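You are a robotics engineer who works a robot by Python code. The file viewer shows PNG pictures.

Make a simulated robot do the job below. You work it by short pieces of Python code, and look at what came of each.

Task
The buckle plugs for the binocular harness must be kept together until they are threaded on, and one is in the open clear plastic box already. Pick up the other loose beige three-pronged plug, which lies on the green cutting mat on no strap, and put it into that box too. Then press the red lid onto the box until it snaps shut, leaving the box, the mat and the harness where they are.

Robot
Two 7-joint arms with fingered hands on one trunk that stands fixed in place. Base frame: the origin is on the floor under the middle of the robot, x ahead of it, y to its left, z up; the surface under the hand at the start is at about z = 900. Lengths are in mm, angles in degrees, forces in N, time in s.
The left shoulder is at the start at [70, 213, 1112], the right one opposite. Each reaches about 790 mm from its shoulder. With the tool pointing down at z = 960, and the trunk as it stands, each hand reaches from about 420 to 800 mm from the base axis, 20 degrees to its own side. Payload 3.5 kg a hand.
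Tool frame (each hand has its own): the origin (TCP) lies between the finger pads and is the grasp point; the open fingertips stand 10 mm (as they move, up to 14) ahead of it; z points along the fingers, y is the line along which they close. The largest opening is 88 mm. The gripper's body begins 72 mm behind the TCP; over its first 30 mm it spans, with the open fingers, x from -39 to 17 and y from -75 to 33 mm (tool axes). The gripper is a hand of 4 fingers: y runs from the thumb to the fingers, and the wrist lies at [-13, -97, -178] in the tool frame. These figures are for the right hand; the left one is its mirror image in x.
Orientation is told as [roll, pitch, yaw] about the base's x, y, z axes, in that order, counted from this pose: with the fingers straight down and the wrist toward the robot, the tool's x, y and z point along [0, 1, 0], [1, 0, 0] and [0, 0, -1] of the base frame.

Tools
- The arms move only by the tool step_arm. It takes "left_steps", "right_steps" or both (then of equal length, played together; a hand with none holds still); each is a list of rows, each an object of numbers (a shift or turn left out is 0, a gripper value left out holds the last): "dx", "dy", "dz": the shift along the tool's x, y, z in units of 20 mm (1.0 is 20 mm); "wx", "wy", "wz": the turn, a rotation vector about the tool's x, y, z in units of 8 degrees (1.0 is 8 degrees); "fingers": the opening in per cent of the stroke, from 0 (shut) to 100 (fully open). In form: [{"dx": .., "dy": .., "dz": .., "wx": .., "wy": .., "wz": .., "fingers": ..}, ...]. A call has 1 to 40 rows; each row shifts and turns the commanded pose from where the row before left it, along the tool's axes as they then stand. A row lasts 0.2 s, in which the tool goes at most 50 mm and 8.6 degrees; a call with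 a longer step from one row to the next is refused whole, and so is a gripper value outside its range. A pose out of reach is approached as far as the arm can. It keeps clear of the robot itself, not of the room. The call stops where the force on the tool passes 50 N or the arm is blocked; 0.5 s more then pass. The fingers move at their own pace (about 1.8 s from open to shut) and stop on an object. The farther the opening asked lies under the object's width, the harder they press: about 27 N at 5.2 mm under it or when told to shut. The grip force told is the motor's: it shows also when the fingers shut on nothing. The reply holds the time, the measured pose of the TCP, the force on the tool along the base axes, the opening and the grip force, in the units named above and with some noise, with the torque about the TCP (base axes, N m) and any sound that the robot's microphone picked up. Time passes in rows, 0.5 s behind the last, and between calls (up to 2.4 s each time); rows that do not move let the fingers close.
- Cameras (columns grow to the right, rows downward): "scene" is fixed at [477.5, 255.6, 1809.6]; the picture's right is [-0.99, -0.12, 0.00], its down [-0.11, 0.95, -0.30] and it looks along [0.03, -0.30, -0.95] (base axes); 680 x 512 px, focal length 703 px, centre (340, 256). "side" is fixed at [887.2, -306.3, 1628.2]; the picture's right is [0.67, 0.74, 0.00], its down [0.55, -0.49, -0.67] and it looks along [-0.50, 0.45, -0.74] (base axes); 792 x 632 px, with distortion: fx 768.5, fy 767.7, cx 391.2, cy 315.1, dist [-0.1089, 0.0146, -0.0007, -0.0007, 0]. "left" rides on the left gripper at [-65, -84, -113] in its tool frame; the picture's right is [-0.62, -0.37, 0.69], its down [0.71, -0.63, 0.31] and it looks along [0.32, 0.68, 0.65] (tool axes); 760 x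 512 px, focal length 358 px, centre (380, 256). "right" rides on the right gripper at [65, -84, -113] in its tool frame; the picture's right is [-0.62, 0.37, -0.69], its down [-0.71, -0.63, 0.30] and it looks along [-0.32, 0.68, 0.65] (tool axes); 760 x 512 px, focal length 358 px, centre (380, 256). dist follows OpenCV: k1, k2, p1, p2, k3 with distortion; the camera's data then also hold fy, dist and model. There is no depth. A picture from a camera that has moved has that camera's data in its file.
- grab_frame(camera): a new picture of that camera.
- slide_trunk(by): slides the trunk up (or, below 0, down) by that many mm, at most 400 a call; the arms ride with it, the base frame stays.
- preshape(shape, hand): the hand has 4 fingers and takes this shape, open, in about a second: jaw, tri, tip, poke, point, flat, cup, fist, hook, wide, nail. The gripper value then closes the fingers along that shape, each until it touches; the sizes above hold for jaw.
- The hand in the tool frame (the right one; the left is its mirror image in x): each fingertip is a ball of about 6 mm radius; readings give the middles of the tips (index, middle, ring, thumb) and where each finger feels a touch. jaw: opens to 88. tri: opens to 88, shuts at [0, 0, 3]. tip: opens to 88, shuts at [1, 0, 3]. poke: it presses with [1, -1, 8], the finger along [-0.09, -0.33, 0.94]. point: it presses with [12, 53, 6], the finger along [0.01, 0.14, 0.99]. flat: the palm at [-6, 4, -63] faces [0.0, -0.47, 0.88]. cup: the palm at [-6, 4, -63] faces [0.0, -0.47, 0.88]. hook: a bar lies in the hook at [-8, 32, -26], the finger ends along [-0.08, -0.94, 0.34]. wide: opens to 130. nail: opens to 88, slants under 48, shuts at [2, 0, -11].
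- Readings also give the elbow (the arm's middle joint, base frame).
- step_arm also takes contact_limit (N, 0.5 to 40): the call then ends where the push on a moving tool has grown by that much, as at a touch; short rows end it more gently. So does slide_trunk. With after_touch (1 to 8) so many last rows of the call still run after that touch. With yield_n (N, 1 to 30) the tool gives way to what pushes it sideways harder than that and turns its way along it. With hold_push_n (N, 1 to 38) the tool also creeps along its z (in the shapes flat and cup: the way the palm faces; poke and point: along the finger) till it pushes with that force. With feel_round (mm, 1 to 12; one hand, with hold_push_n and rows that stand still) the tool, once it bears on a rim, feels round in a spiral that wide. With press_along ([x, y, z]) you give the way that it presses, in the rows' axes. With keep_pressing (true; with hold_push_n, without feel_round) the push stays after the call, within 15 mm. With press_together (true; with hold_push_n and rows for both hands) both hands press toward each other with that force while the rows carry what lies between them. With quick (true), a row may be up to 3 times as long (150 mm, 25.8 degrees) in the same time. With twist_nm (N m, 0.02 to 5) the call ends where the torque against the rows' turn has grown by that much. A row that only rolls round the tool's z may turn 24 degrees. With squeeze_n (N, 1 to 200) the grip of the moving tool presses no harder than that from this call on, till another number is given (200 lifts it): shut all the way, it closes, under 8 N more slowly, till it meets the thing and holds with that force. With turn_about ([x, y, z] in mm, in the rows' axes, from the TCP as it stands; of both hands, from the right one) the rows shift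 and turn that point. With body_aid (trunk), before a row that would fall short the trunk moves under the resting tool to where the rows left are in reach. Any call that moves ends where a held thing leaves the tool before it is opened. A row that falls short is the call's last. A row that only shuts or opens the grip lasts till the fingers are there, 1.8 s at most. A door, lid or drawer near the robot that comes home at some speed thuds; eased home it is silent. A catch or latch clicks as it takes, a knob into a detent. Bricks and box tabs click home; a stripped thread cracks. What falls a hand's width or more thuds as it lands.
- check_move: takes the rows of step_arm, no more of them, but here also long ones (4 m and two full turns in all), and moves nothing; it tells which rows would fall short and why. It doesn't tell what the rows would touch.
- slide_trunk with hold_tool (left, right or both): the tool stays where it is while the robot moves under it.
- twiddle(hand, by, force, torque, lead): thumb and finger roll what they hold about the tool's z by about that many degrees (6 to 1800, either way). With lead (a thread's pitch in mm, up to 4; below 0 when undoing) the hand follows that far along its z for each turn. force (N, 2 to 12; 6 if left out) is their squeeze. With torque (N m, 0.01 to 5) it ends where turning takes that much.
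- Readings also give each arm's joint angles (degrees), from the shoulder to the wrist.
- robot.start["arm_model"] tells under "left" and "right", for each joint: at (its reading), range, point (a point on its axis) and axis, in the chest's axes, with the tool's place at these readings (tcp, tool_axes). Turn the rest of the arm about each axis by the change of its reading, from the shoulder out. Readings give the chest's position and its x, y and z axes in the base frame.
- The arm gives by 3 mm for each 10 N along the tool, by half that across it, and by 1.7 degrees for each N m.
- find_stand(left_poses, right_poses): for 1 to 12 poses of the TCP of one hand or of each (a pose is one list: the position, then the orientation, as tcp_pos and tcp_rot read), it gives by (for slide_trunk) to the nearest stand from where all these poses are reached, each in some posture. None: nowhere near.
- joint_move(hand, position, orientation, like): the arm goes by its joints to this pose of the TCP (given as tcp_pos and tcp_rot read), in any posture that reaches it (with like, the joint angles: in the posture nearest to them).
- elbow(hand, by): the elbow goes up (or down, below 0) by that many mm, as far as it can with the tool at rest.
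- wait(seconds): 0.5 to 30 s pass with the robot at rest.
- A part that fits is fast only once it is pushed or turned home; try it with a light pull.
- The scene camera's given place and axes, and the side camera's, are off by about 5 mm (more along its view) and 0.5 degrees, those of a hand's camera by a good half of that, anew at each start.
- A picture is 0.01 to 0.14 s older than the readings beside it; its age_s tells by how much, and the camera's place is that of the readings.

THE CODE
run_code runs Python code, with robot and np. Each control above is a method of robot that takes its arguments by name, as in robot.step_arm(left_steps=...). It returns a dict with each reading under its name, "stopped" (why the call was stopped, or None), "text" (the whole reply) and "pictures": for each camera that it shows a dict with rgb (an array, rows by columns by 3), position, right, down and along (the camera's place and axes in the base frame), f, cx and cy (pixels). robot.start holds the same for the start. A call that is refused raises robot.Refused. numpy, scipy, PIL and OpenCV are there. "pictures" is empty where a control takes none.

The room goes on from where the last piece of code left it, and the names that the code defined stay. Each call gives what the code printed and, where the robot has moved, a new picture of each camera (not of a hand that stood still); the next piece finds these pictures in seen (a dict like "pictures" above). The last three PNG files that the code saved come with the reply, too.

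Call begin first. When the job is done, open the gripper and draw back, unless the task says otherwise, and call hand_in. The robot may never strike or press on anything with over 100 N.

Request:
begin()

```text
The code runs in /workdir/runs/start0.
t: 0.0
left_tcp_pos: [483.3, 246.0, 1192.7]
left_tcp_rot: [0.0, 0.1, 0.0]
left_force: [0.1, -0.4, -0.4]
left_wrist_torque: [0.02, -0.01, -0.02]
left_finger_gap: 87.5
left_grip_force: 0.0
left_shape: jaw
left_fingertips: [[-4.6, 49.1, 1.6], [8.1, 50.0, 3.1], [23.5, 50.7, 0.1], [0.1, -49.5, 0.8]]
left_joint angles: [165.3, 36.5, 47.7, 97.2, 69.0, -27.4, -35.5]
left_elbow: [151.8, 369.5, 1350.4]
right_tcp_pos: [555.3, -131.4, 1136.0]
right_tcp_rot: [0.0, 0.1, 0.0]
right_force: [0.6, 0.7, -1.3]
right_wrist_torque: [0.02, -0.02, 0.0]
right_finger_gap: 87.7
right_grip_force: 0.0
right_shape: jaw
right_fingertips: [[5.0, 48.6, 1.7], [-9.0, 50.1, 2.3], [-22.9, 50.0, 0.0], [0.2, -48.9, 1.0]]
right_joint angles: [154.4, 15.1, 41.6, 90.8, 49.0, -25.8, -16.2]
right_elbow: [214.9, -270.4, 1365.9]
trunk travel left (down, up): [-675.0, 165.0]
chest position: [2.8, 0.0, 1112.2]
chest axes: [[1.0, 0.0, -0.0027], [0.0, 1.0, -0.0006], [0.0027, 0.0006, 1.0]]
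at 0 s; pictures: scene, right, left, side
```

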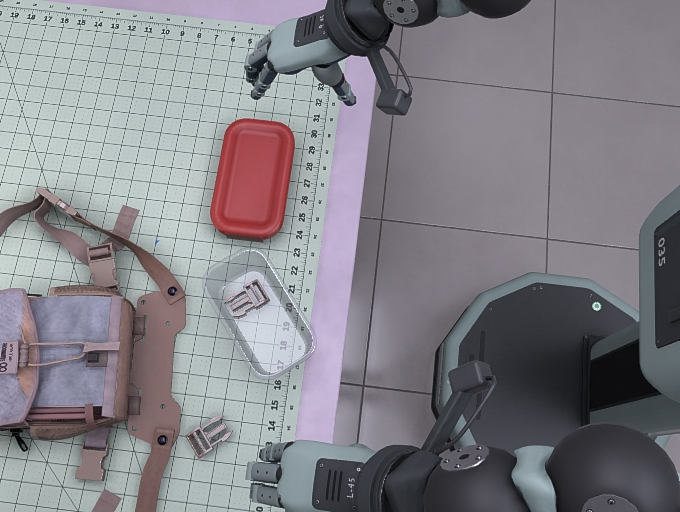

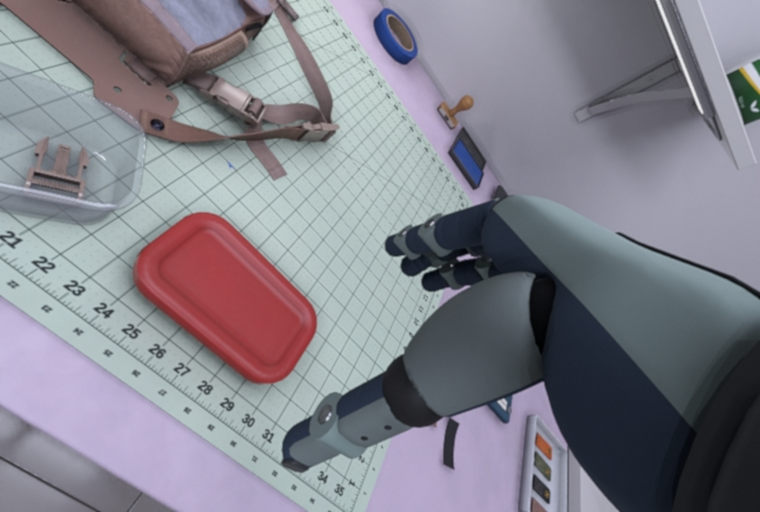

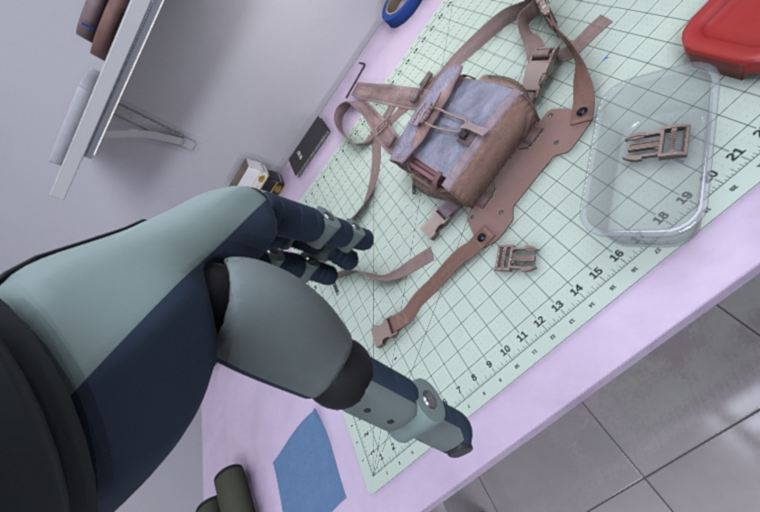

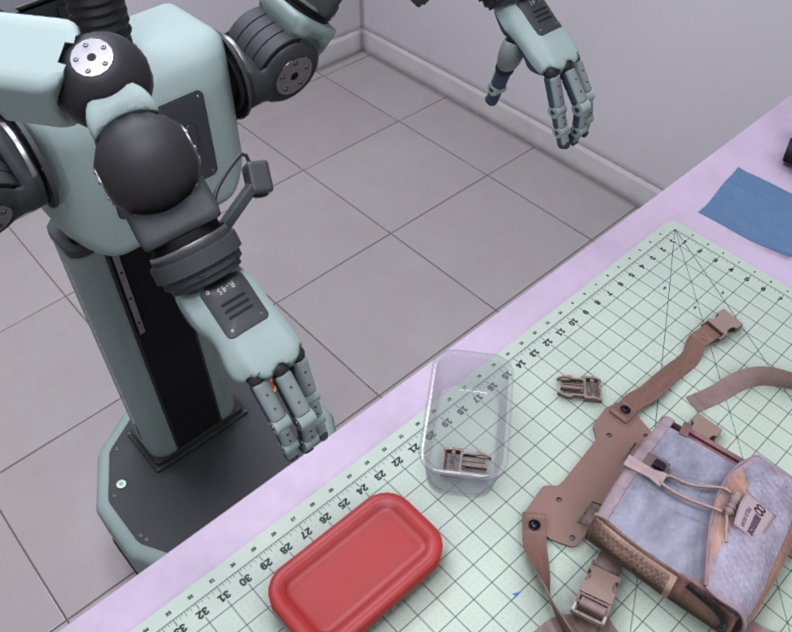

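```python
import numpy as np, cv2
from PIL import Image
S=robot.start
print(S.keys())
for k,p in S['pictures'].items():
    print(k,{a:(b if a!='rgb' else b.shape) for a,b in p.items()})
print(S['arm_model'])
def crop(p,box,s,name):
    im=Image.fromarray(p['rgb']).crop(box)
    im=im.resize((im.width*s,im.height*s),Image.BICUBIC); im.save(name)
P=S['pictures']
crop(P['scene'],(170,100,350,480),3,'a.png')
crop(P['side'],(250,320,650,632),3,'b.png')
crop(P['left'],(470,0,760,300),4,'c.png')
```

```text
dict_keys(['stopped', 'text', 't', 'left_tcp_pos', 'left_tcp_rot', 'left_force', 'left_wrist_torque', 'left_finger_gap', 'left_grip_force', 'left_shape', 'left_fingertips', 'left_joint angles', 'left_elbow', 'right_tcp_pos', 'right_tcp_rot', 'right_force', 'right_wrist_torque', 'right_finger_gap', 'right_grip_force', 'right_shape', 'right_fingertips', 'right_joint angles', 'right_elbow', 'trunk travel left (down, up)', 'chest position', 'chest axes', 'pictures', 'arm_model'])
scene {'position': array([ 477.5,  255.6, 1809.6]), 'right': array([-0.9932, -0.1167,  0.    ]), 'down': array([-0.1113,  0.9476, -0.2995]), 'along': array([ 0.0349, -0.2974, -0.9541]), 'f': 703.4, 'cx': 340.0, 'cy': 256.0, 'age_s': 0.083, 'rgb': (512, 680, 3)}
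right {'position': array([ 471.4,  -65.4, 1251.8]), 'right': array([ 0.3694, -0.6195,  0.6927]), 'down': array([-0.6305, -0.7146, -0.3029]), 'along': array([ 0.6826, -0.3248, -0.6545]), 'f': 357.7, 'cx': 380.0, 'cy': 256.0, 'age_s': 0.021, 'rgb': (512, 760, 3)}
left {'position': array([ 400.7,  180.4, 1304.9]), 'right': array([-0.3689, -0.6208, -0.6918]), 'down': array([-0.6301,  0.7141, -0.3048]), 'along': array([ 0.6833,  0.3234, -0.6547]), 'f': 357.7, 'cx': 380.0, 'cy': 256.0, 'age_s': 0.039, 'rgb': (512, 760, 3)}
side {'position': array([ 887.2, -306.3, 1628.2]), 'right': array([0.668 , 0.7442, 0.    ]), 'down': array([ 0.5496, -0.4933, -0.6743]), 'along': array([-0.5018,  0.4504, -0.7385]), 'f': 768.5, 'cx': 391.2, 'cy': 315.1, 'fy': 767.7, 'dist': array([-0.1089,  0.0146, -0.0007, -0.0007,  0.    ]), 'model': 'radial', 'age_s': 0.073, 'rgb': (632, 792, 3)}
{'left': {'at': [165.28, 36.54, 47.66, 97.24, 69.03, -27.4, -35.51], 'range': [[-66.0, 170.0], [-23.0, 147.0], [-147.0, 147.0], [2.0, 144.0], [-84.0, 84.0], [-115.0, 115.0], [-172.0, 172.0]], 'point': [[67.0, 144.8, 0.4], [67.0, 212.3, 0.5], [84.9, 264.9, 69.3], [148.7, 370.7, 237.4], [319.2, 238.4, 295.3], [379.7, 257.7, 260.6], [412.9, 257.8, 216.8]], 'axis': [[0.0, -1.0, -0.0006], [-0.9679, -0.0001, 0.2515], [-0.202, -0.5949, -0.778], [0.6146, 0.5415, -0.5737], [0.2965, 0.5154, 0.804], [0.4627, -0.814, 0.3512], [-0.6053, -0.0006, 0.796]], 'slides': [False, False, False, False, False, False, False], 'tcp': [477.3, 245.3, 83.2], 'tool_axes': [[-0.0004, 1.0, 0.0005], [1.0, 0.0004, 0.0044], [0.0044, 0.0005, -1.0]]}, 'right': {'at': [154.42, 15.06, 41.65, 90.78, 49.0, -25.8, -16.19], 'range': [[-66.0, 170.0], [-23.0, 147.0], [-147.0, 147.0], [2.0, 144.0], [-84.0, 84.0], [-115.0, 115.0], [-172.0, 172.0]], 'point': [[67.0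, -146.0, 0.3], [67.0, -213.5, 0.2], [103.7, -236.5, 77.4], [211.0, -271.8, 252.8], [388.0, -136.0, 238.8], [451.4, -144.8, 205.3], [484.7, -144.8, 161.5]], 'axis': [[0.0, -1.0, -0.0006], [0.9032, 0.0002, -0.4293], [0.4145, -0.2603, 0.872], [-0.5168, 0.7214, 0.461], [-0.4247, 0.2515, -0.8697], [-0.2219, -0.9603, -0.1693], [0.6054, 0.0005, -0.7959]], 'slides': [False, False, False, False, False, False, False], 'tcp': [549.1, -132.1, 27.9], 'tool_axes': [[-0.0001, 1.0, 0.0005], [1.0, 0.0001, 0.0045], [0.0045, 0.0005, -1.0]]}}
at 0 s; pictures: a.png, b.png, c.png
```

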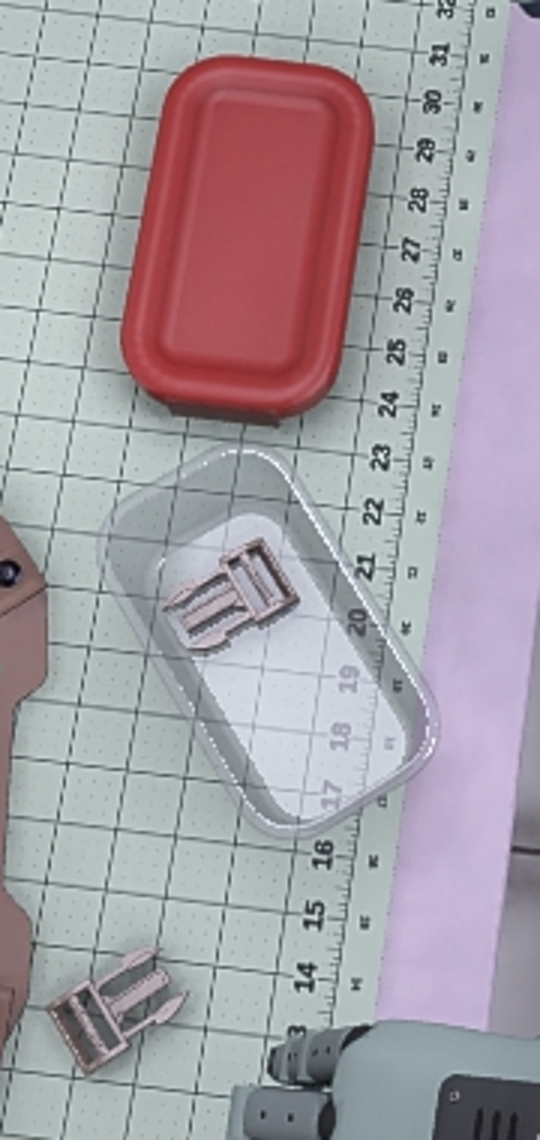

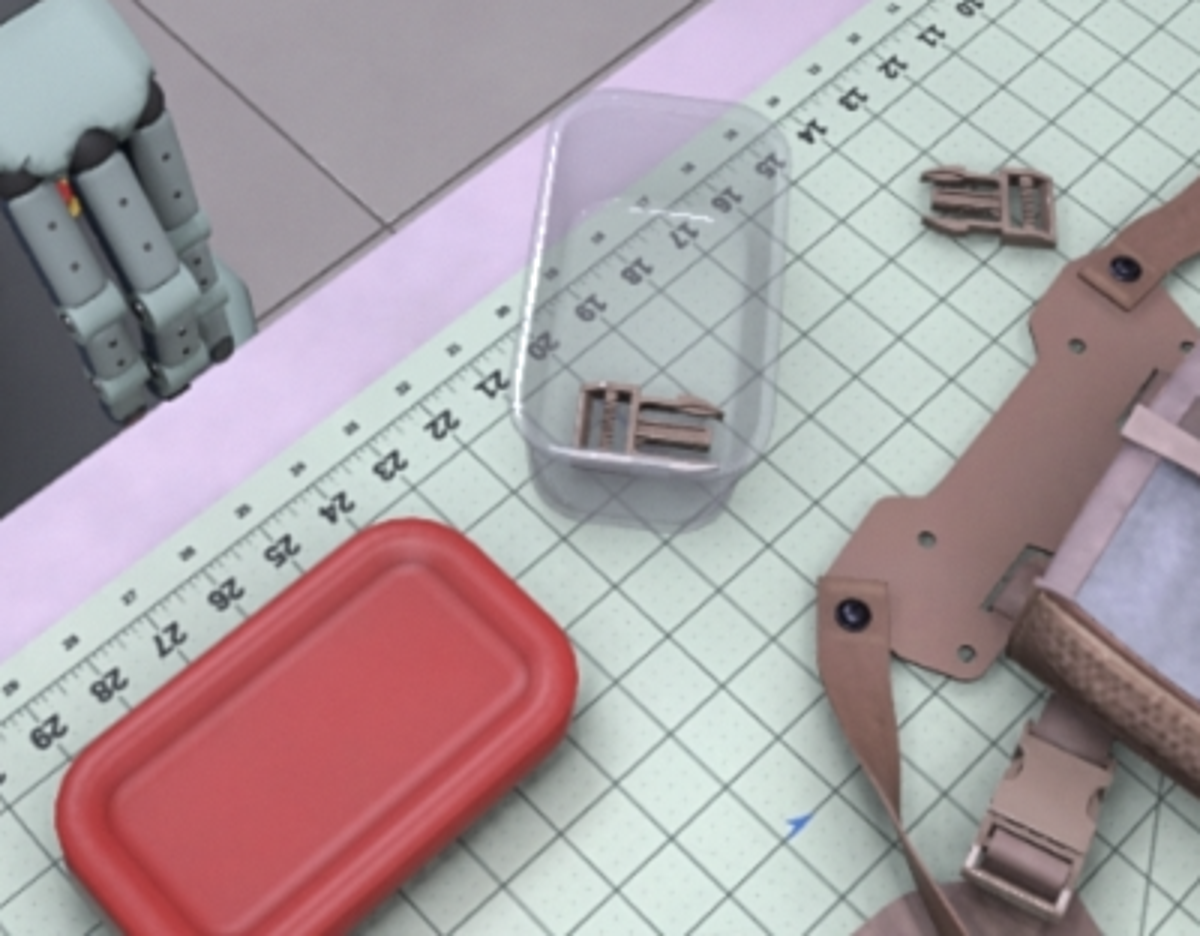

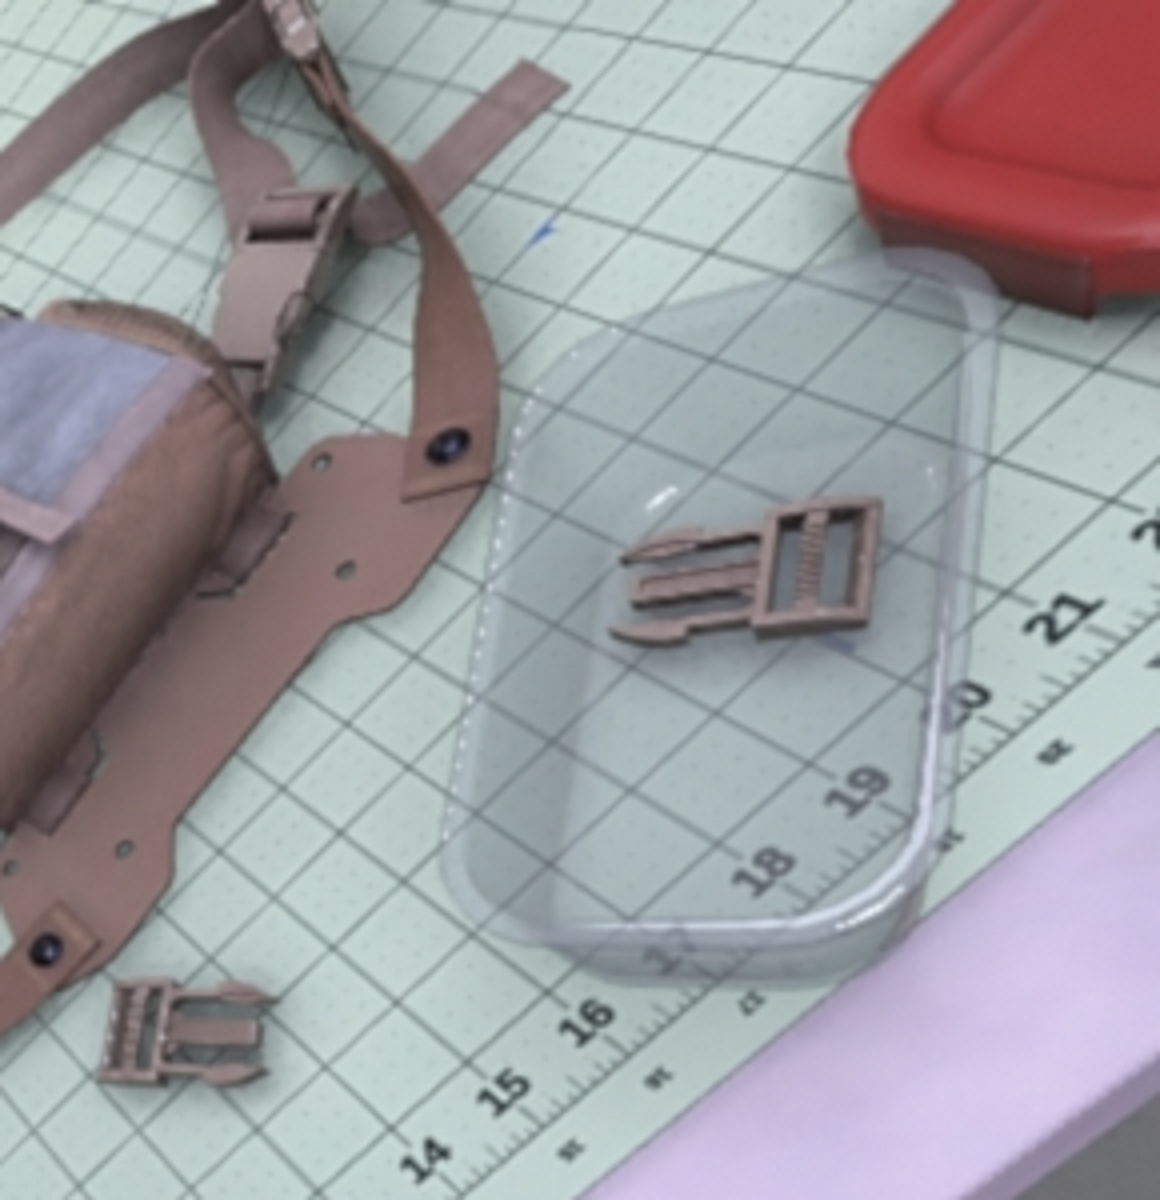

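```python
from scipy.spatial.transform import Rotation as Rot
from scipy.optimize import least_squares
def Rc(p): return np.array([p['right'],p['down'],p['along']])
def K(p): return np.array([[p['f'],0,p['cx']],[0,p.get('fy',p['f']),p['cy']],[0,0,1.]])
def ray(p,uv):
    d=p.get('dist')
    if d is not None:
        n=cv2.undistortPoints(np.array([[uv]],float),K(p),np.array(d,float))[0,0]
    else: n=np.array([(uv[0]-p['cx'])/p['f'],(uv[1]-p['cy'])/p['f']])
    v=Rc(p).T@np.array([n[0],n[1],1]); return v/np.linalg.norm(v)
def onz(p,uv,z):
    v=ray(p,uv); o=np.array(p['position']); return o+v*(z-o[2])/v[2]
def proj(p,X):
    X=np.atleast_2d(np.array(X,float)); c=(X-p['position'])@Rc(p).T
    x=c[:,0]/c[:,2]; y=c[:,1]/c[:,2]
    d=p.get('dist')
    if d is not None:
        r2=x*x+y*y; k=1+d[0]*r2+d[1]*r2**2
        x,y=x*k+2*d[2]*x*y+d[3]*(r2+2*x*x), y*k+d[2]*(r2+2*y*y)+2*d[3]*x*y
    return np.c_[x*p['f']+p['cx'],y*p.get('fy',p['f'])+p['cy']]
def tri(obs):
    A=np.zeros((3,3));b=np.zeros(3)
    for p,uv in obs:
        v=ray(p,uv);M=np.eye(3)-np.outer(v,v);A+=M;b+=M@p['position']
    X=np.linalg.solve(A,b)
    return X,[np.round(proj(p,X)[0]-uv,1) for p,uv in obs]
np.set_printoptions(suppress=True,precision=1,linewidth=160)
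# rivets
print(tri([(P['scene'],(172,291)),(P['side'],(534,525)),(P['left'],(582,111.5)),(P['right'],(158,125))]))
print(tri([(P['scene'],(162,440)),(P['side'],(625,409.5)),(P['left'],(481.5,237.5))]))
print('plug',tri([(P['scene'],(210,437)),(P['side'],(580,388.5)),(P['left'],(516.5,258.5))]))
print('plug in',tri([(P['scene'],(247,298)),(P['side'],(466,461)),(P['left'],(657,142)),(P['right'],(58,168))]))
print('lid',tri([(P['scene'],(253,176)),(P['side'],(356,570)),(P['right'],(227,296))]))
def ortho(p,z,x0,x1,y0,y1,s=3):
    # picture up = +x, left = +y
    xs=np.arange(x1,x0,-1/s); ys=np.arange(y1,y0,-1/s)
    Y,X=np.meshgrid(ys,xs)
    uv=proj(p,np.c_[X.ravel(),Y.ravel(),np.full(X.size,z)]).astype(np.float32)
    return cv2.remap(p['rgb'],uv[:,0].reshape(X.shape),uv[:,1].reshape(X.shape),cv2.INTER_CUBIC)
ims=[ortho(P[k],902,480,760,-250,300,1.6) for k in ['scene','side','left','right']]
Image.fromarray(np.vstack([np.hstack(ims[:2]),np.hstack(ims[2:])])).save('a.png')
crop(P['right'],(0,50,340,400),3,'b.png')
```

```text
(array([716.7,  47.2, 908.6]), [array([ 6.7, -0.4]), array([2.9, 2. ]), array([-3.1,  1. ]), array([ 3.8, -0.9])])
(array([693.6, 234.8, 910. ]), [array([ 6.8, -2. ]), array([4.2, 2.1]), array([-2.9, -0.6])])
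plug (array([637.1, 223.1, 905.5]), [array([ 6. , -2.9]), array([3.8, 1.8]), array([-3.4,  0.2])])
plug in (array([616.5,  46.7, 915.7]), [array([ 6.1, -0.5]), array([1.4, 0.5]), array([-5.3,  1.6]), array([ 7.2, -0.3])])
lid (array([ 633.7, -119.4,  915.8]), [array([6.2, 3.8]), array([4. , 0.8]), array([ 9.9, -0.9])])
at 0 s; pictures: a.png, b.png
```

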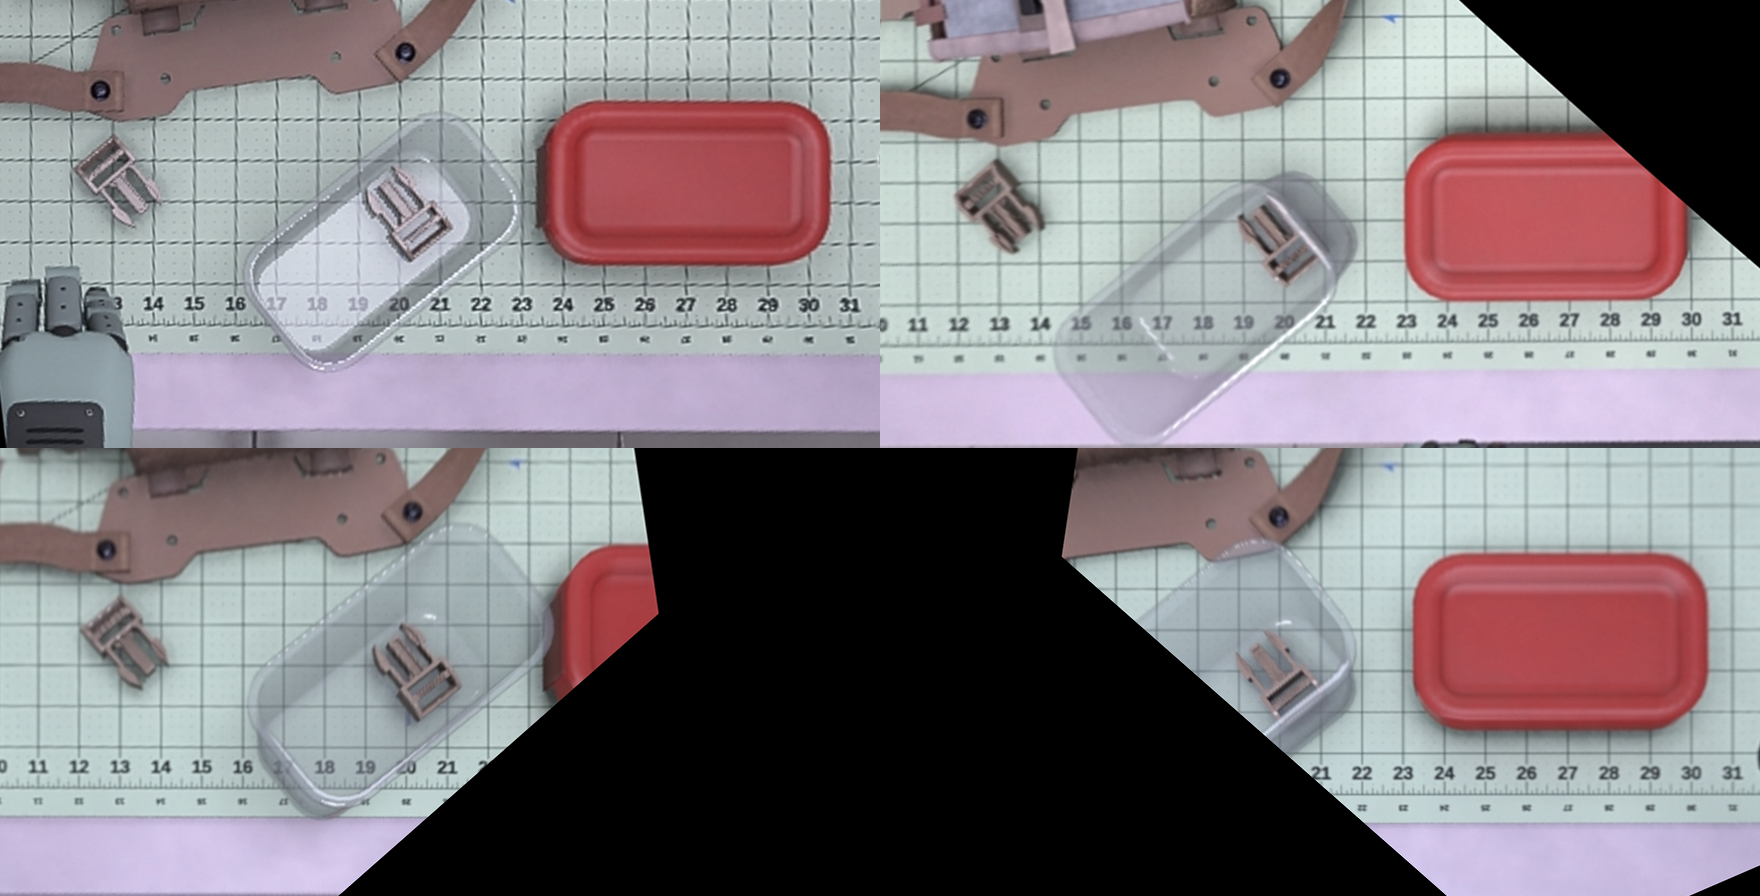

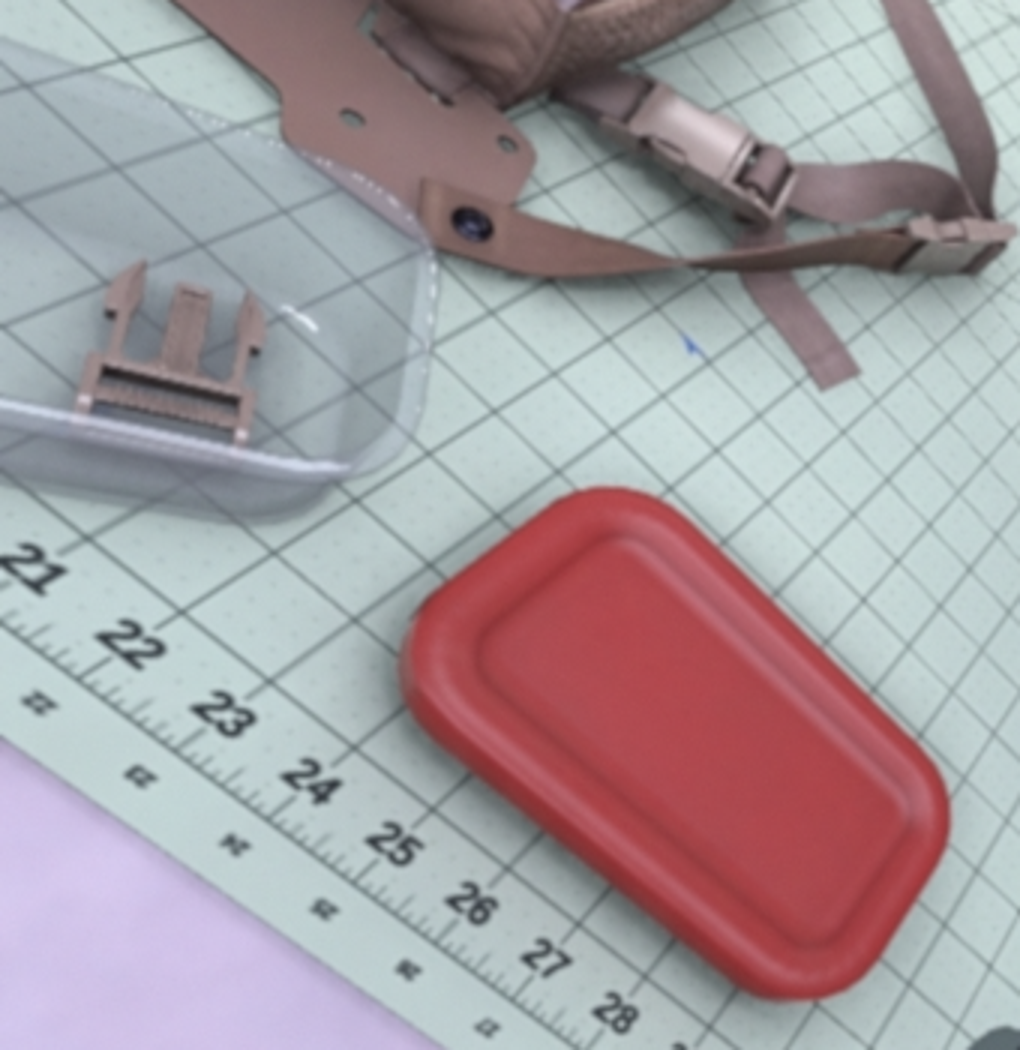

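```python
from scipy.ndimage import gaussian_filter, gaussian_filter1d
R0=np.array([[0,1,0],[1,0,0],[0,0,-1.]]).T
def Rtool(rpy): return Rot.from_euler('xyz',rpy,degrees=True).as_matrix()@R0
mat=dict(x0=547.5,y0=47.,th=0.,z=902.,s=25.4)
def node(m,ij):
    ij=np.atleast_2d(ij).astype(float)
    a=ij[:,1]*m['s']; b=-(ij[:,0]-20)*m['s']; c,s=np.cos(m['th']),np.sin(m['th'])
    return np.c_[m['x0']+c*a-s*b,m['y0']+s*a+c*b,np.full(len(a),m['z'])]
def findnodes(p,m,off=(0,0),W=6,irange=range(2,35),jrange=range(1,16)):
    out=[]; st=0.4
    g=np.arange(-W-5,W+5.01,st); A,B=np.meshgrid(g,g,indexing='ij')
    H,Wd=p['rgb'].shape[:2]
    for i in irange:
        for j in jrange:
            X=node(m,[i,j])[0]+[off[0],off[1],0]
            if (X-p['position'])@p['along']<30: continue
            uv=proj(p,np.c_[X[0]+A.ravel(),X[1]+B.ravel(),np.full(A.size,X[2])]).astype(np.float32)
            if uv.min()<1 or uv[:,0].max()>Wd-2 or uv[:,1].max()>H-2: continue
            v=X-p['position']
            if -v[2]/np.linalg.norm(v)<0.45: continue
            pa=cv2.remap(p['rgb'].astype(np.float32),uv[:,0].reshape(A.shape),uv[:,1].reshape(A.shape),cv2.INTER_LINEAR)
            gr=pa[...,1]-pa[...,0]
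            if np.percentile(gr,3)<3 or np.percentile(pa[...,1],2)<70: continue
            if np.median(pa[...,1]-pa[...,2])<0: continue
            G=pa[...,1]; r=[];ok=True
            for ax in (1,0):
                pr=G.mean(axis=ax); d=gaussian_filter1d(pr,8)-gaussian_filter1d(pr,1.5)
                k=np.argmax(d*(abs(g)<=W))
                d2=d.copy(); d2[abs(g-g[k])<3]=0
                if d[k]<4 or d2.max()>0.5*d[k] or abs(g[k])>W-0.5: ok=False;break
                r.append(g[k]+st*0.5*(d[k-1]-d[k+1])/(d[k-1]-2*d[k]+d[k+1]))
            if ok: out.append((i,j,*proj(p,X+[r[0],r[1],0])[0]))
    return np.array(out)
def adj(p,q):
    # q: shift (camera axes), rotvec deg (camera axes)
    R=Rc(p).T; U,_,Vt=np.linalg.svd(R); R=U@Vt
    R2=R@Rot.from_rotvec(np.radians(q[3:])).as_matrix()
    o=dict(p); o['position']=np.array(p['position'])+R@q[:3]; o['right'],o['down'],o['along']=R2.T
    return o
views=[]
offs=dict(scene=(10,3),side=(-2,0),left=(1,-1),right=(-3,3))
for k in offs:
    n=findnodes(P[k],mat,offs[k],irange=range(10,32),jrange=range(1,9)); print(k,len(n)); views.append([k,P[k],n])
cams=['scene','side','left','right']
Q={k:np.zeros(6) for k in cams}
zprior=[902,3.]
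def bundle():
    global mat,Q
    def un(x): return dict(x0=x[0],y0=x[1],th=x[2],z=x[3],s=x[4]),{k:x[5+6*i:11+6*i] for i,k in enumerate(cams)}
    def res(x,det=False):
        m,q=un(x); r=[]
        for k,p,n in views:
            if len(n)==0: continue
            pp=adj(p,q[k]); e=(proj(pp,node(m,n[:,:2]))-n[:,2:])
            if det: print(k,len(n),np.round(np.median(abs(e)),2),np.round(e.mean(0),2))
            r.append(e.ravel()/0.5*min(1,(20/len(n))**.5))
        for k in cams:
            r.append(q[k]/np.array([5,5,8,.5,.5,.5] if k in('scene','side') else [2.5,2.5,3,.3,.3,.3]))
        r.append([(m['z']-zprior[0])/zprior[1],(m['s']-25.4)/0.3])
        return np.concatenate(r)
    x=np.r_[[mat[a] for a in('x0','y0','th','z','s')],np.concatenate([Q[k] for k in cams])]
    s=least_squares(res,x,loss='soft_l1',f_scale=2,x_scale='jac'); mat,Q=un(s.x); res(s.x,True)
    print({a:round(float(b),4) for a,b in mat.items()}); 
    for k in cams: print(k,np.round(Q[k],2).tolist())
bundle()
for v in views: v[2]=findnodes(adj(v[1],Q[v[0]]),mat,W=4)
bundle()
C={k:adj(P[k],Q[k]) for k in cams}
print(tri([(C['scene'],(172,291)),(C['side'],(534,525)),(C['left'],(582,111.5)),(C['right'],(158,125))]))
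print('plug',tri([(C['scene'],(210,437)),(C['side'],(580,388.5)),(C['left'],(516.5,258.5))]))
print('plug in',tri([(C['scene'],(247,298)),(C['side'],(466,461)),(C['left'],(657,142)),(C['right'],(58,168))]))
```

```text
scene 54
side 38
left 28
right 20
scene 54 0.03 [ 0. -0.]
side 38 0.04 [ 0. -0.]
left 28 0.05 [-0.  0.]
right 20 0.04 [0. 0.]
{'x0': 546.2395, 'y0': 48.4176, 'th': -0.0, 'z': 903.3615, 's': 25.47}
scene [2.5, -1.25, 4.38, -0.0, 0.48, -0.26]
side [-1.03, -0.34, -1.64, 0.08, 0.19, 0.37]
left [-0.69, 1.75, -0.49, -0.05, -0.02, -0.1]
right [0.44, -0.22, 3.43, 0.01, 0.01, 0.1]
scene 161 0.03 [ 0. -0.]
side 87 0.03 [ 0. -0.]
left 90 0.05 [-0.  0.]
right 91 0.04 [0. 0.]
{'x0': 546.3443, 'y0': 48.5842, 'th': -0.0002, 'z': 903.541, 's': 25.4749}
scene [1.38, -1.73, 3.79, -0.03, 0.54, -0.29]
side [-0.74, -0.36, -1.85, 0.09, 0.19, 0.38]
left [-0.22, 2.1, -0.81, 0.0, -0.13, -0.1]
right [0.43, -0.47, 3.5, 0.0, 0.01, 0.11]
(array([713.9,  46.8, 909.2]), [array([-0.1, -0.3]), array([-0.1,  0.3]), array([-0.2, -0.1]), array([-0.9, -0.2])])
plug (array([633.4, 223.4, 905.1]), [array([-0.4, -0.9]), array([-0.5,  0. ]), array([-0.7,  1. ])])
plug in (array([614.1,  46.4, 916.5]), [array([-0.5,  0. ]), array([-1.4, -0.4]), array([-2.1,  0.4]), array([-0.1,  1. ])])
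at 0 s; pictures: none, as the robot has not moved
```

```python
from PIL import ImageDraw
def og(p,z,x0,x1,y0,y1,s=3,step=10,gain=1):
    a=ortho(p,z,x0,x1,y0,y1,s).astype(float)
    if gain!=1: a=np.clip((a-a.mean())*gain+140,0,255)
    im=Image.fromarray(a.astype(np.uint8)); d=ImageDraw.Draw(im)
    for x in range(int(np.ceil(x0/step))*step,int(x1),step):
        d.line([(0,(x1-x)*s),(8,(x1-x)*s)],fill='blue'); d.text((10,(x1-x)*s-5),str(x),fill='blue')
    for y in range(int(np.ceil(y0/step))*step,int(y1),step):
        d.line([((y1-y)*s,0),((y1-y)*s,8)],fill='blue'); d.text(((y1-y)*s-8,10),str(y),fill='blue')
    return np.array(im)
Image.fromarray(np.hstack([og(C[k],909,590,680,180,270,6) for k in ['scene','side','left']])).save('a.png')
ims=[og(C[k],955,510,700,-30,170,3.5,20,2) for k in cams]
Image.fromarray(np.vstack([np.hstack(ims[:2]),np.hstack(ims[2:])])).save('b.png')
ims=[og(C[k],920,560,710,-230,-10,3.5,20) for k in cams]
Image.fromarray(np.vstack([np.hstack(ims[:2]),np.hstack(ims[2:])])).save('c.png')
```

```text
at 0 s; pictures: a.png, b.png, c.png
```

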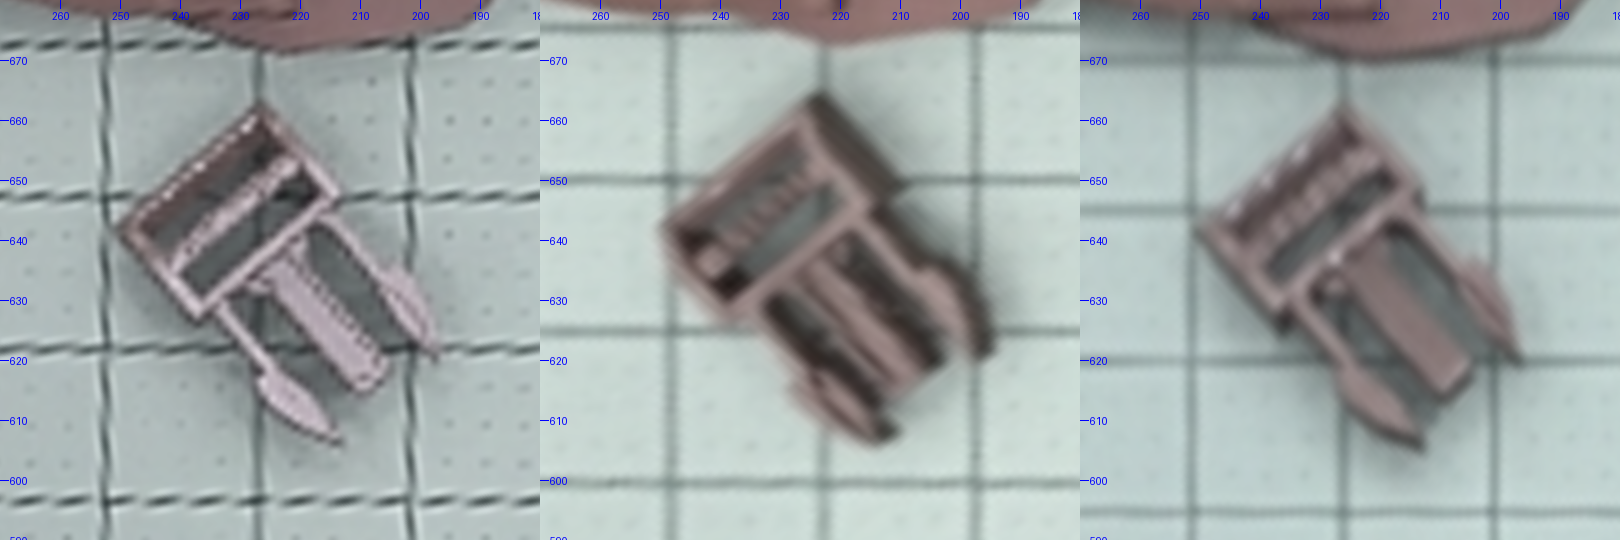

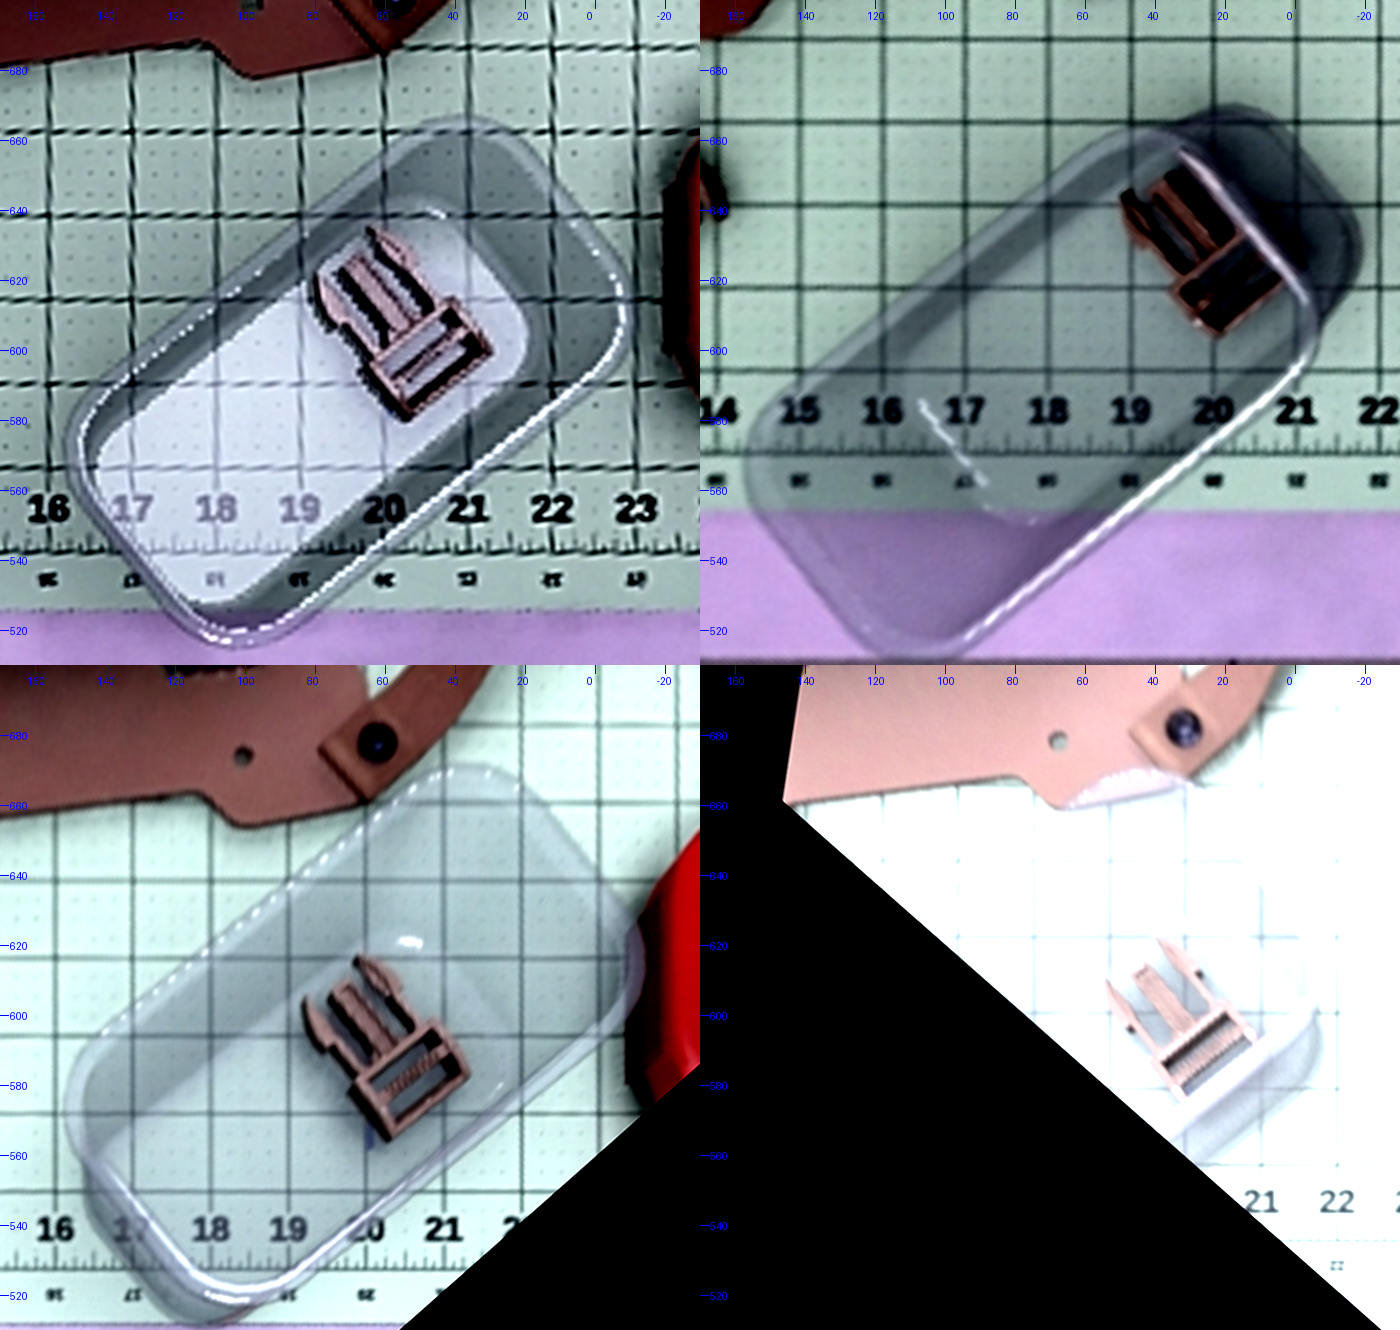

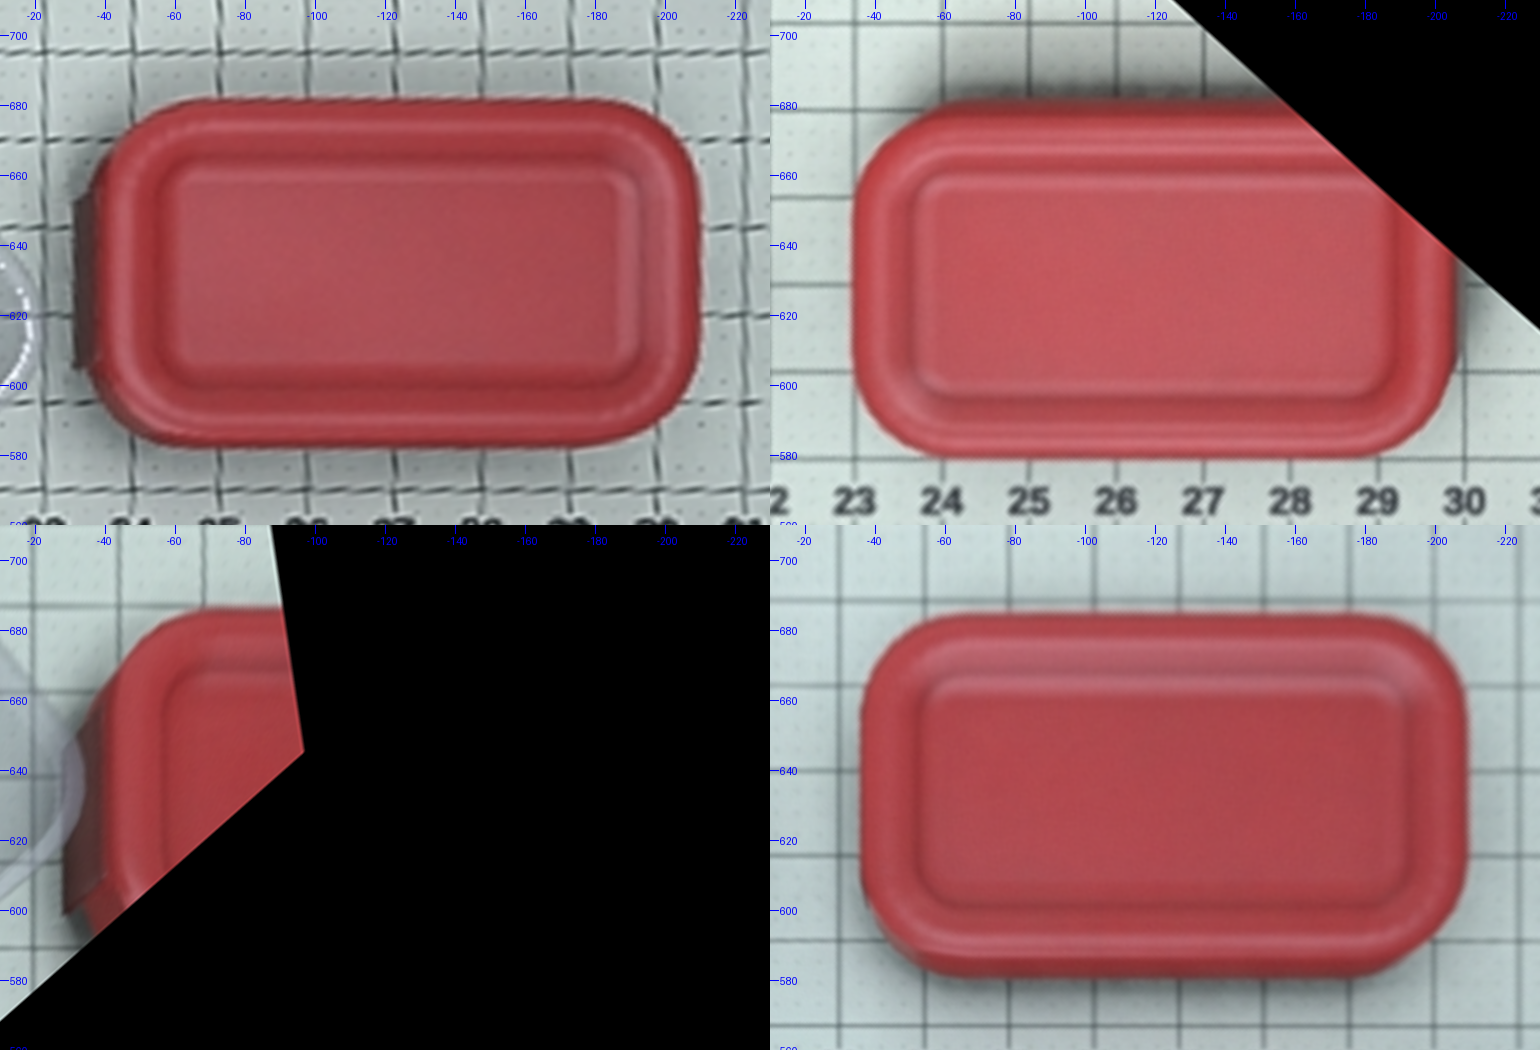

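```python
last=dict(S)
def upd(r):
    last.update({k:v for k,v in r.items() if k!='pictures'}); return r
def pose(h): return np.array(last[h+'_tcp_pos'],float),Rtool(last[h+'_tcp_rot'])
def rows_to(p0,Ra,p1,Rb,mm=25,deg=6,n=None,fingers=None):
    rv=Rot.from_matrix(Ra.T@Rb).as_rotvec(); d=np.array(p1,float)-p0
    if n is None: n=int(max(1,np.ceil(np.linalg.norm(d)/mm),np.ceil(np.degrees(np.linalg.norm(rv))/deg)))
    rows=[];R=Ra
    for i in range(n):
        s=R.T@(d/n)/20; w=np.degrees(rv/n)/8
        row=dict(dx=float(s[0]),dy=float(s[1]),dz=float(s[2]),wx=float(w[0]),wy=float(w[1]),wz=float(w[2]))
        if fingers is not None: row['fingers']=fingers
        rows.append(row); R=R@Rot.from_rotvec(rv/n).as_matrix()
    return rows
def show(h,r=None):
    r=r or last
    print('t',r['t'],'stop',r.get('stopped'),h,r[h+'_tcp_pos'],r[h+'_tcp_rot'],'F',r[h+'_force'],'T',r[h+'_wrist_torque'],'gap',r[h+'_finger_gap'],'grip',r[h+'_grip_force'])
    for l in r['text'].split('\n'):
        if any(w in l.lower() for w in('sound','touch','short','click','thud','felt','note')): print('   >',l)
def go(h,p,rpy=None,mm=25,deg=6,fingers=None,check=False,pad=0,**kw):
    p0,Ra=pose(h); Rb=Ra if rpy is None else (Rtool(rpy) if np.ndim(rpy)==1 else rpy)
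    rows=rows_to(p0,Ra,p,Rb,mm,deg,fingers=fingers)+[{'dz':0}]*pad
    if check: 
        r=robot.check_move(**{h+'_steps':rows}); print(r['text']); return r
    r=upd(robot.step_arm(**{h+'_steps':rows},**kw)); show(h,r); return r
def pic(k):
    r=robot.grab_frame(camera=k); return r['pictures'][k]
r=upd(robot.preshape(shape='nail',hand='left')); print(r['text'])
go('left',[642,230,1020],[0,0,-49],check=True)
print(robot.find_stand(left_poses=[[642,230,905,0,0,-49],[580,88,915,0,0,-50]],right_poses=[[632,-122,912,0,0,0],[590,72,965,0,0,40]])['text'])
```

```text
t: 0.9
left_tcp_pos: [482.8, 246.0, 1193.1]
left_tcp_rot: [-0.1, 0.1, 0.0]
left_force: [-0.6, -0.2, -0.6]
left_wrist_torque: [-0.02, 0.02, 0.01]
left_finger_gap: 88.0
left_grip_force: 0.0
left_shape: nail
left_fingertips: [[-1.3, 49.5, 1.9], [6.8, -3.0, -35.3], [20.9, -6.7, -40.7], [0.1, -49.5, 0.8]]
left_joint angles: [165.3, 36.5, 47.6, 97.1, 69.1, -27.5, -35.6]
left_elbow: [151.8, 369.5, 1350.4]
right_tcp_pos: [554.2, -129.7, 1136.6]
right_tcp_rot: [-0.1, 0.1, 0.0]
right_force: [0.7, 0.2, 0.1]
right_wrist_torque: [-0.01, -0.03, -0.01]
right_finger_gap: 87.7
right_grip_force: 0.0
right_shape: jaw
right_fingertips: [[5.0, 48.6, 1.7], [-9.0, 50.1, 2.3], [-22.9, 50.0, 0.0], [0.2, -48.9, 1.0]]
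right_joint angles: [154.4, 15.0, 41.6, 90.8, 49.0, -25.9, -16.2]
right_elbow: [214.9, -270.4, 1365.9]
trunk travel left (down, up): [-675.0, 165.0]
chest position: [2.6, 0.0, 1112.2]
chest axes: [[1.0, 0.0, -0.0026], [0.0, 1.0, -0.0006], [0.0026, 0.0006, 1.0]]
every row is in reach
left fingertips at the last pose, as now bent (base frame): [[674.0, 193.0, 1018.0], [645.0, 237.0, 1055.0], [653.0, 249.0, 1061.0], [609.0, 268.0, 1019.0]]
by: 0.0
at 1 s; pictures: scene, side
```

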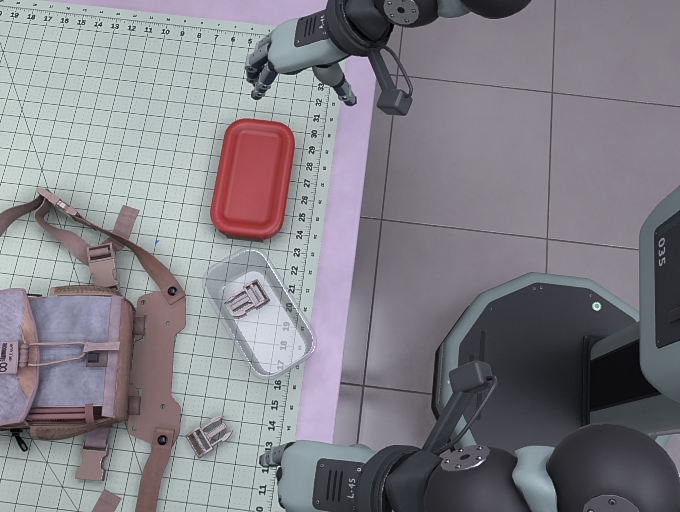

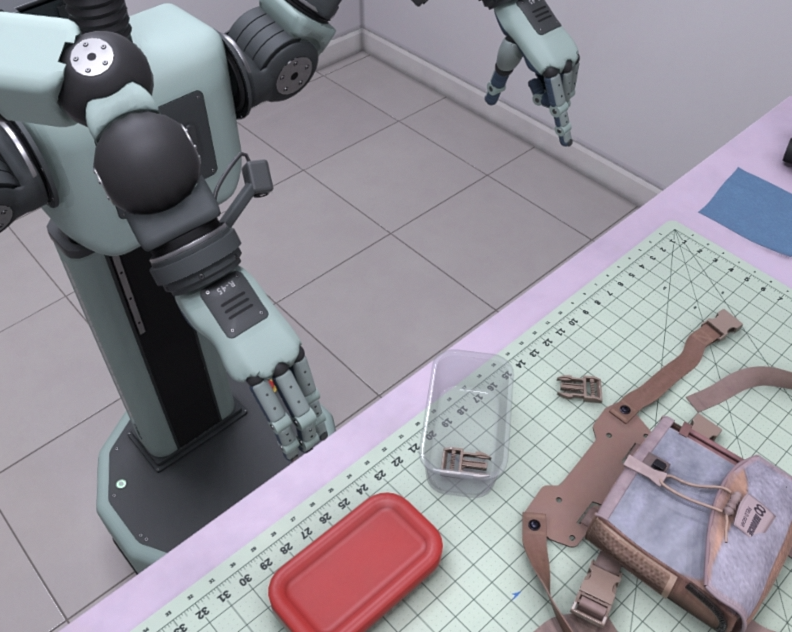

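```python
def addview(k,W=4):
    p=pic(k); n=findnodes(adj(p,Q[k]),mat,W=W); views.append([k,p,n]); print('nodes',len(n)); return p
r=go('left',[600,240,1110],[0,0,-20],pad=2); addview('left')
r=go('left',[642,230,1020],[0,0,-49],fingers=50,pad=4); print(r['left_fingertips'], r['left_joint angles'],r['left_elbow']); pl=addview('left')
bundle()
```

```text
t 3.6 stop None left [599.4, 240.7, 1107.8] [0.3, -0.2, -20.0] F [-0.6, -0.2, -0.9] T [0.01, -0.02, 0.01] gap 88.0 grip 0.0
nodes 91
t 5.5 stop None left [640.8, 230.3, 1020.9] [-0.3, -0.1, -49.0] F [0.4, 1.1, 0.4] T [0.0, -0.02, -0.01] gap 42.4 grip 0.1
[[0.2, 26.6, -11.0], [7.3, -3.2, -40.1], [21.1, -6.0, -47.2], [-1.3, -27.7, -10.9]] [125.6, 29.2, 39.5, 61.2, 26.7, -47.0, -79.1] [301.7, 339.7, 1249.6]
nodes 62
scene 161 0.04 [ 0. -0.]
side 87 0.04 [ 0. -0.]
left 90 0.12 [0.1 0.1]
right 91 0.04 [0. 0.]
left 91 0.13 [-0.2 -0. ]
left 62 0.1 [ 0.  -0.1]
{'x0': 548.1885, 'y0': 48.1663, 'th': -0.0032, 'z': 904.4966, 's': 25.3586}
scene [-0.56, -2.22, 7.41, -0.04, 0.55, -0.11]
side [-0.92, 0.39, 0.11, 0.08, 0.29, 0.51]
left [-0.47, 0.95, 1.83, 0.22, -0.07, -0.02]
right [0.56, -1.35, 5.09, -0.08, 0.05, 0.23]
at 6 s; pictures: scene, left, side
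```

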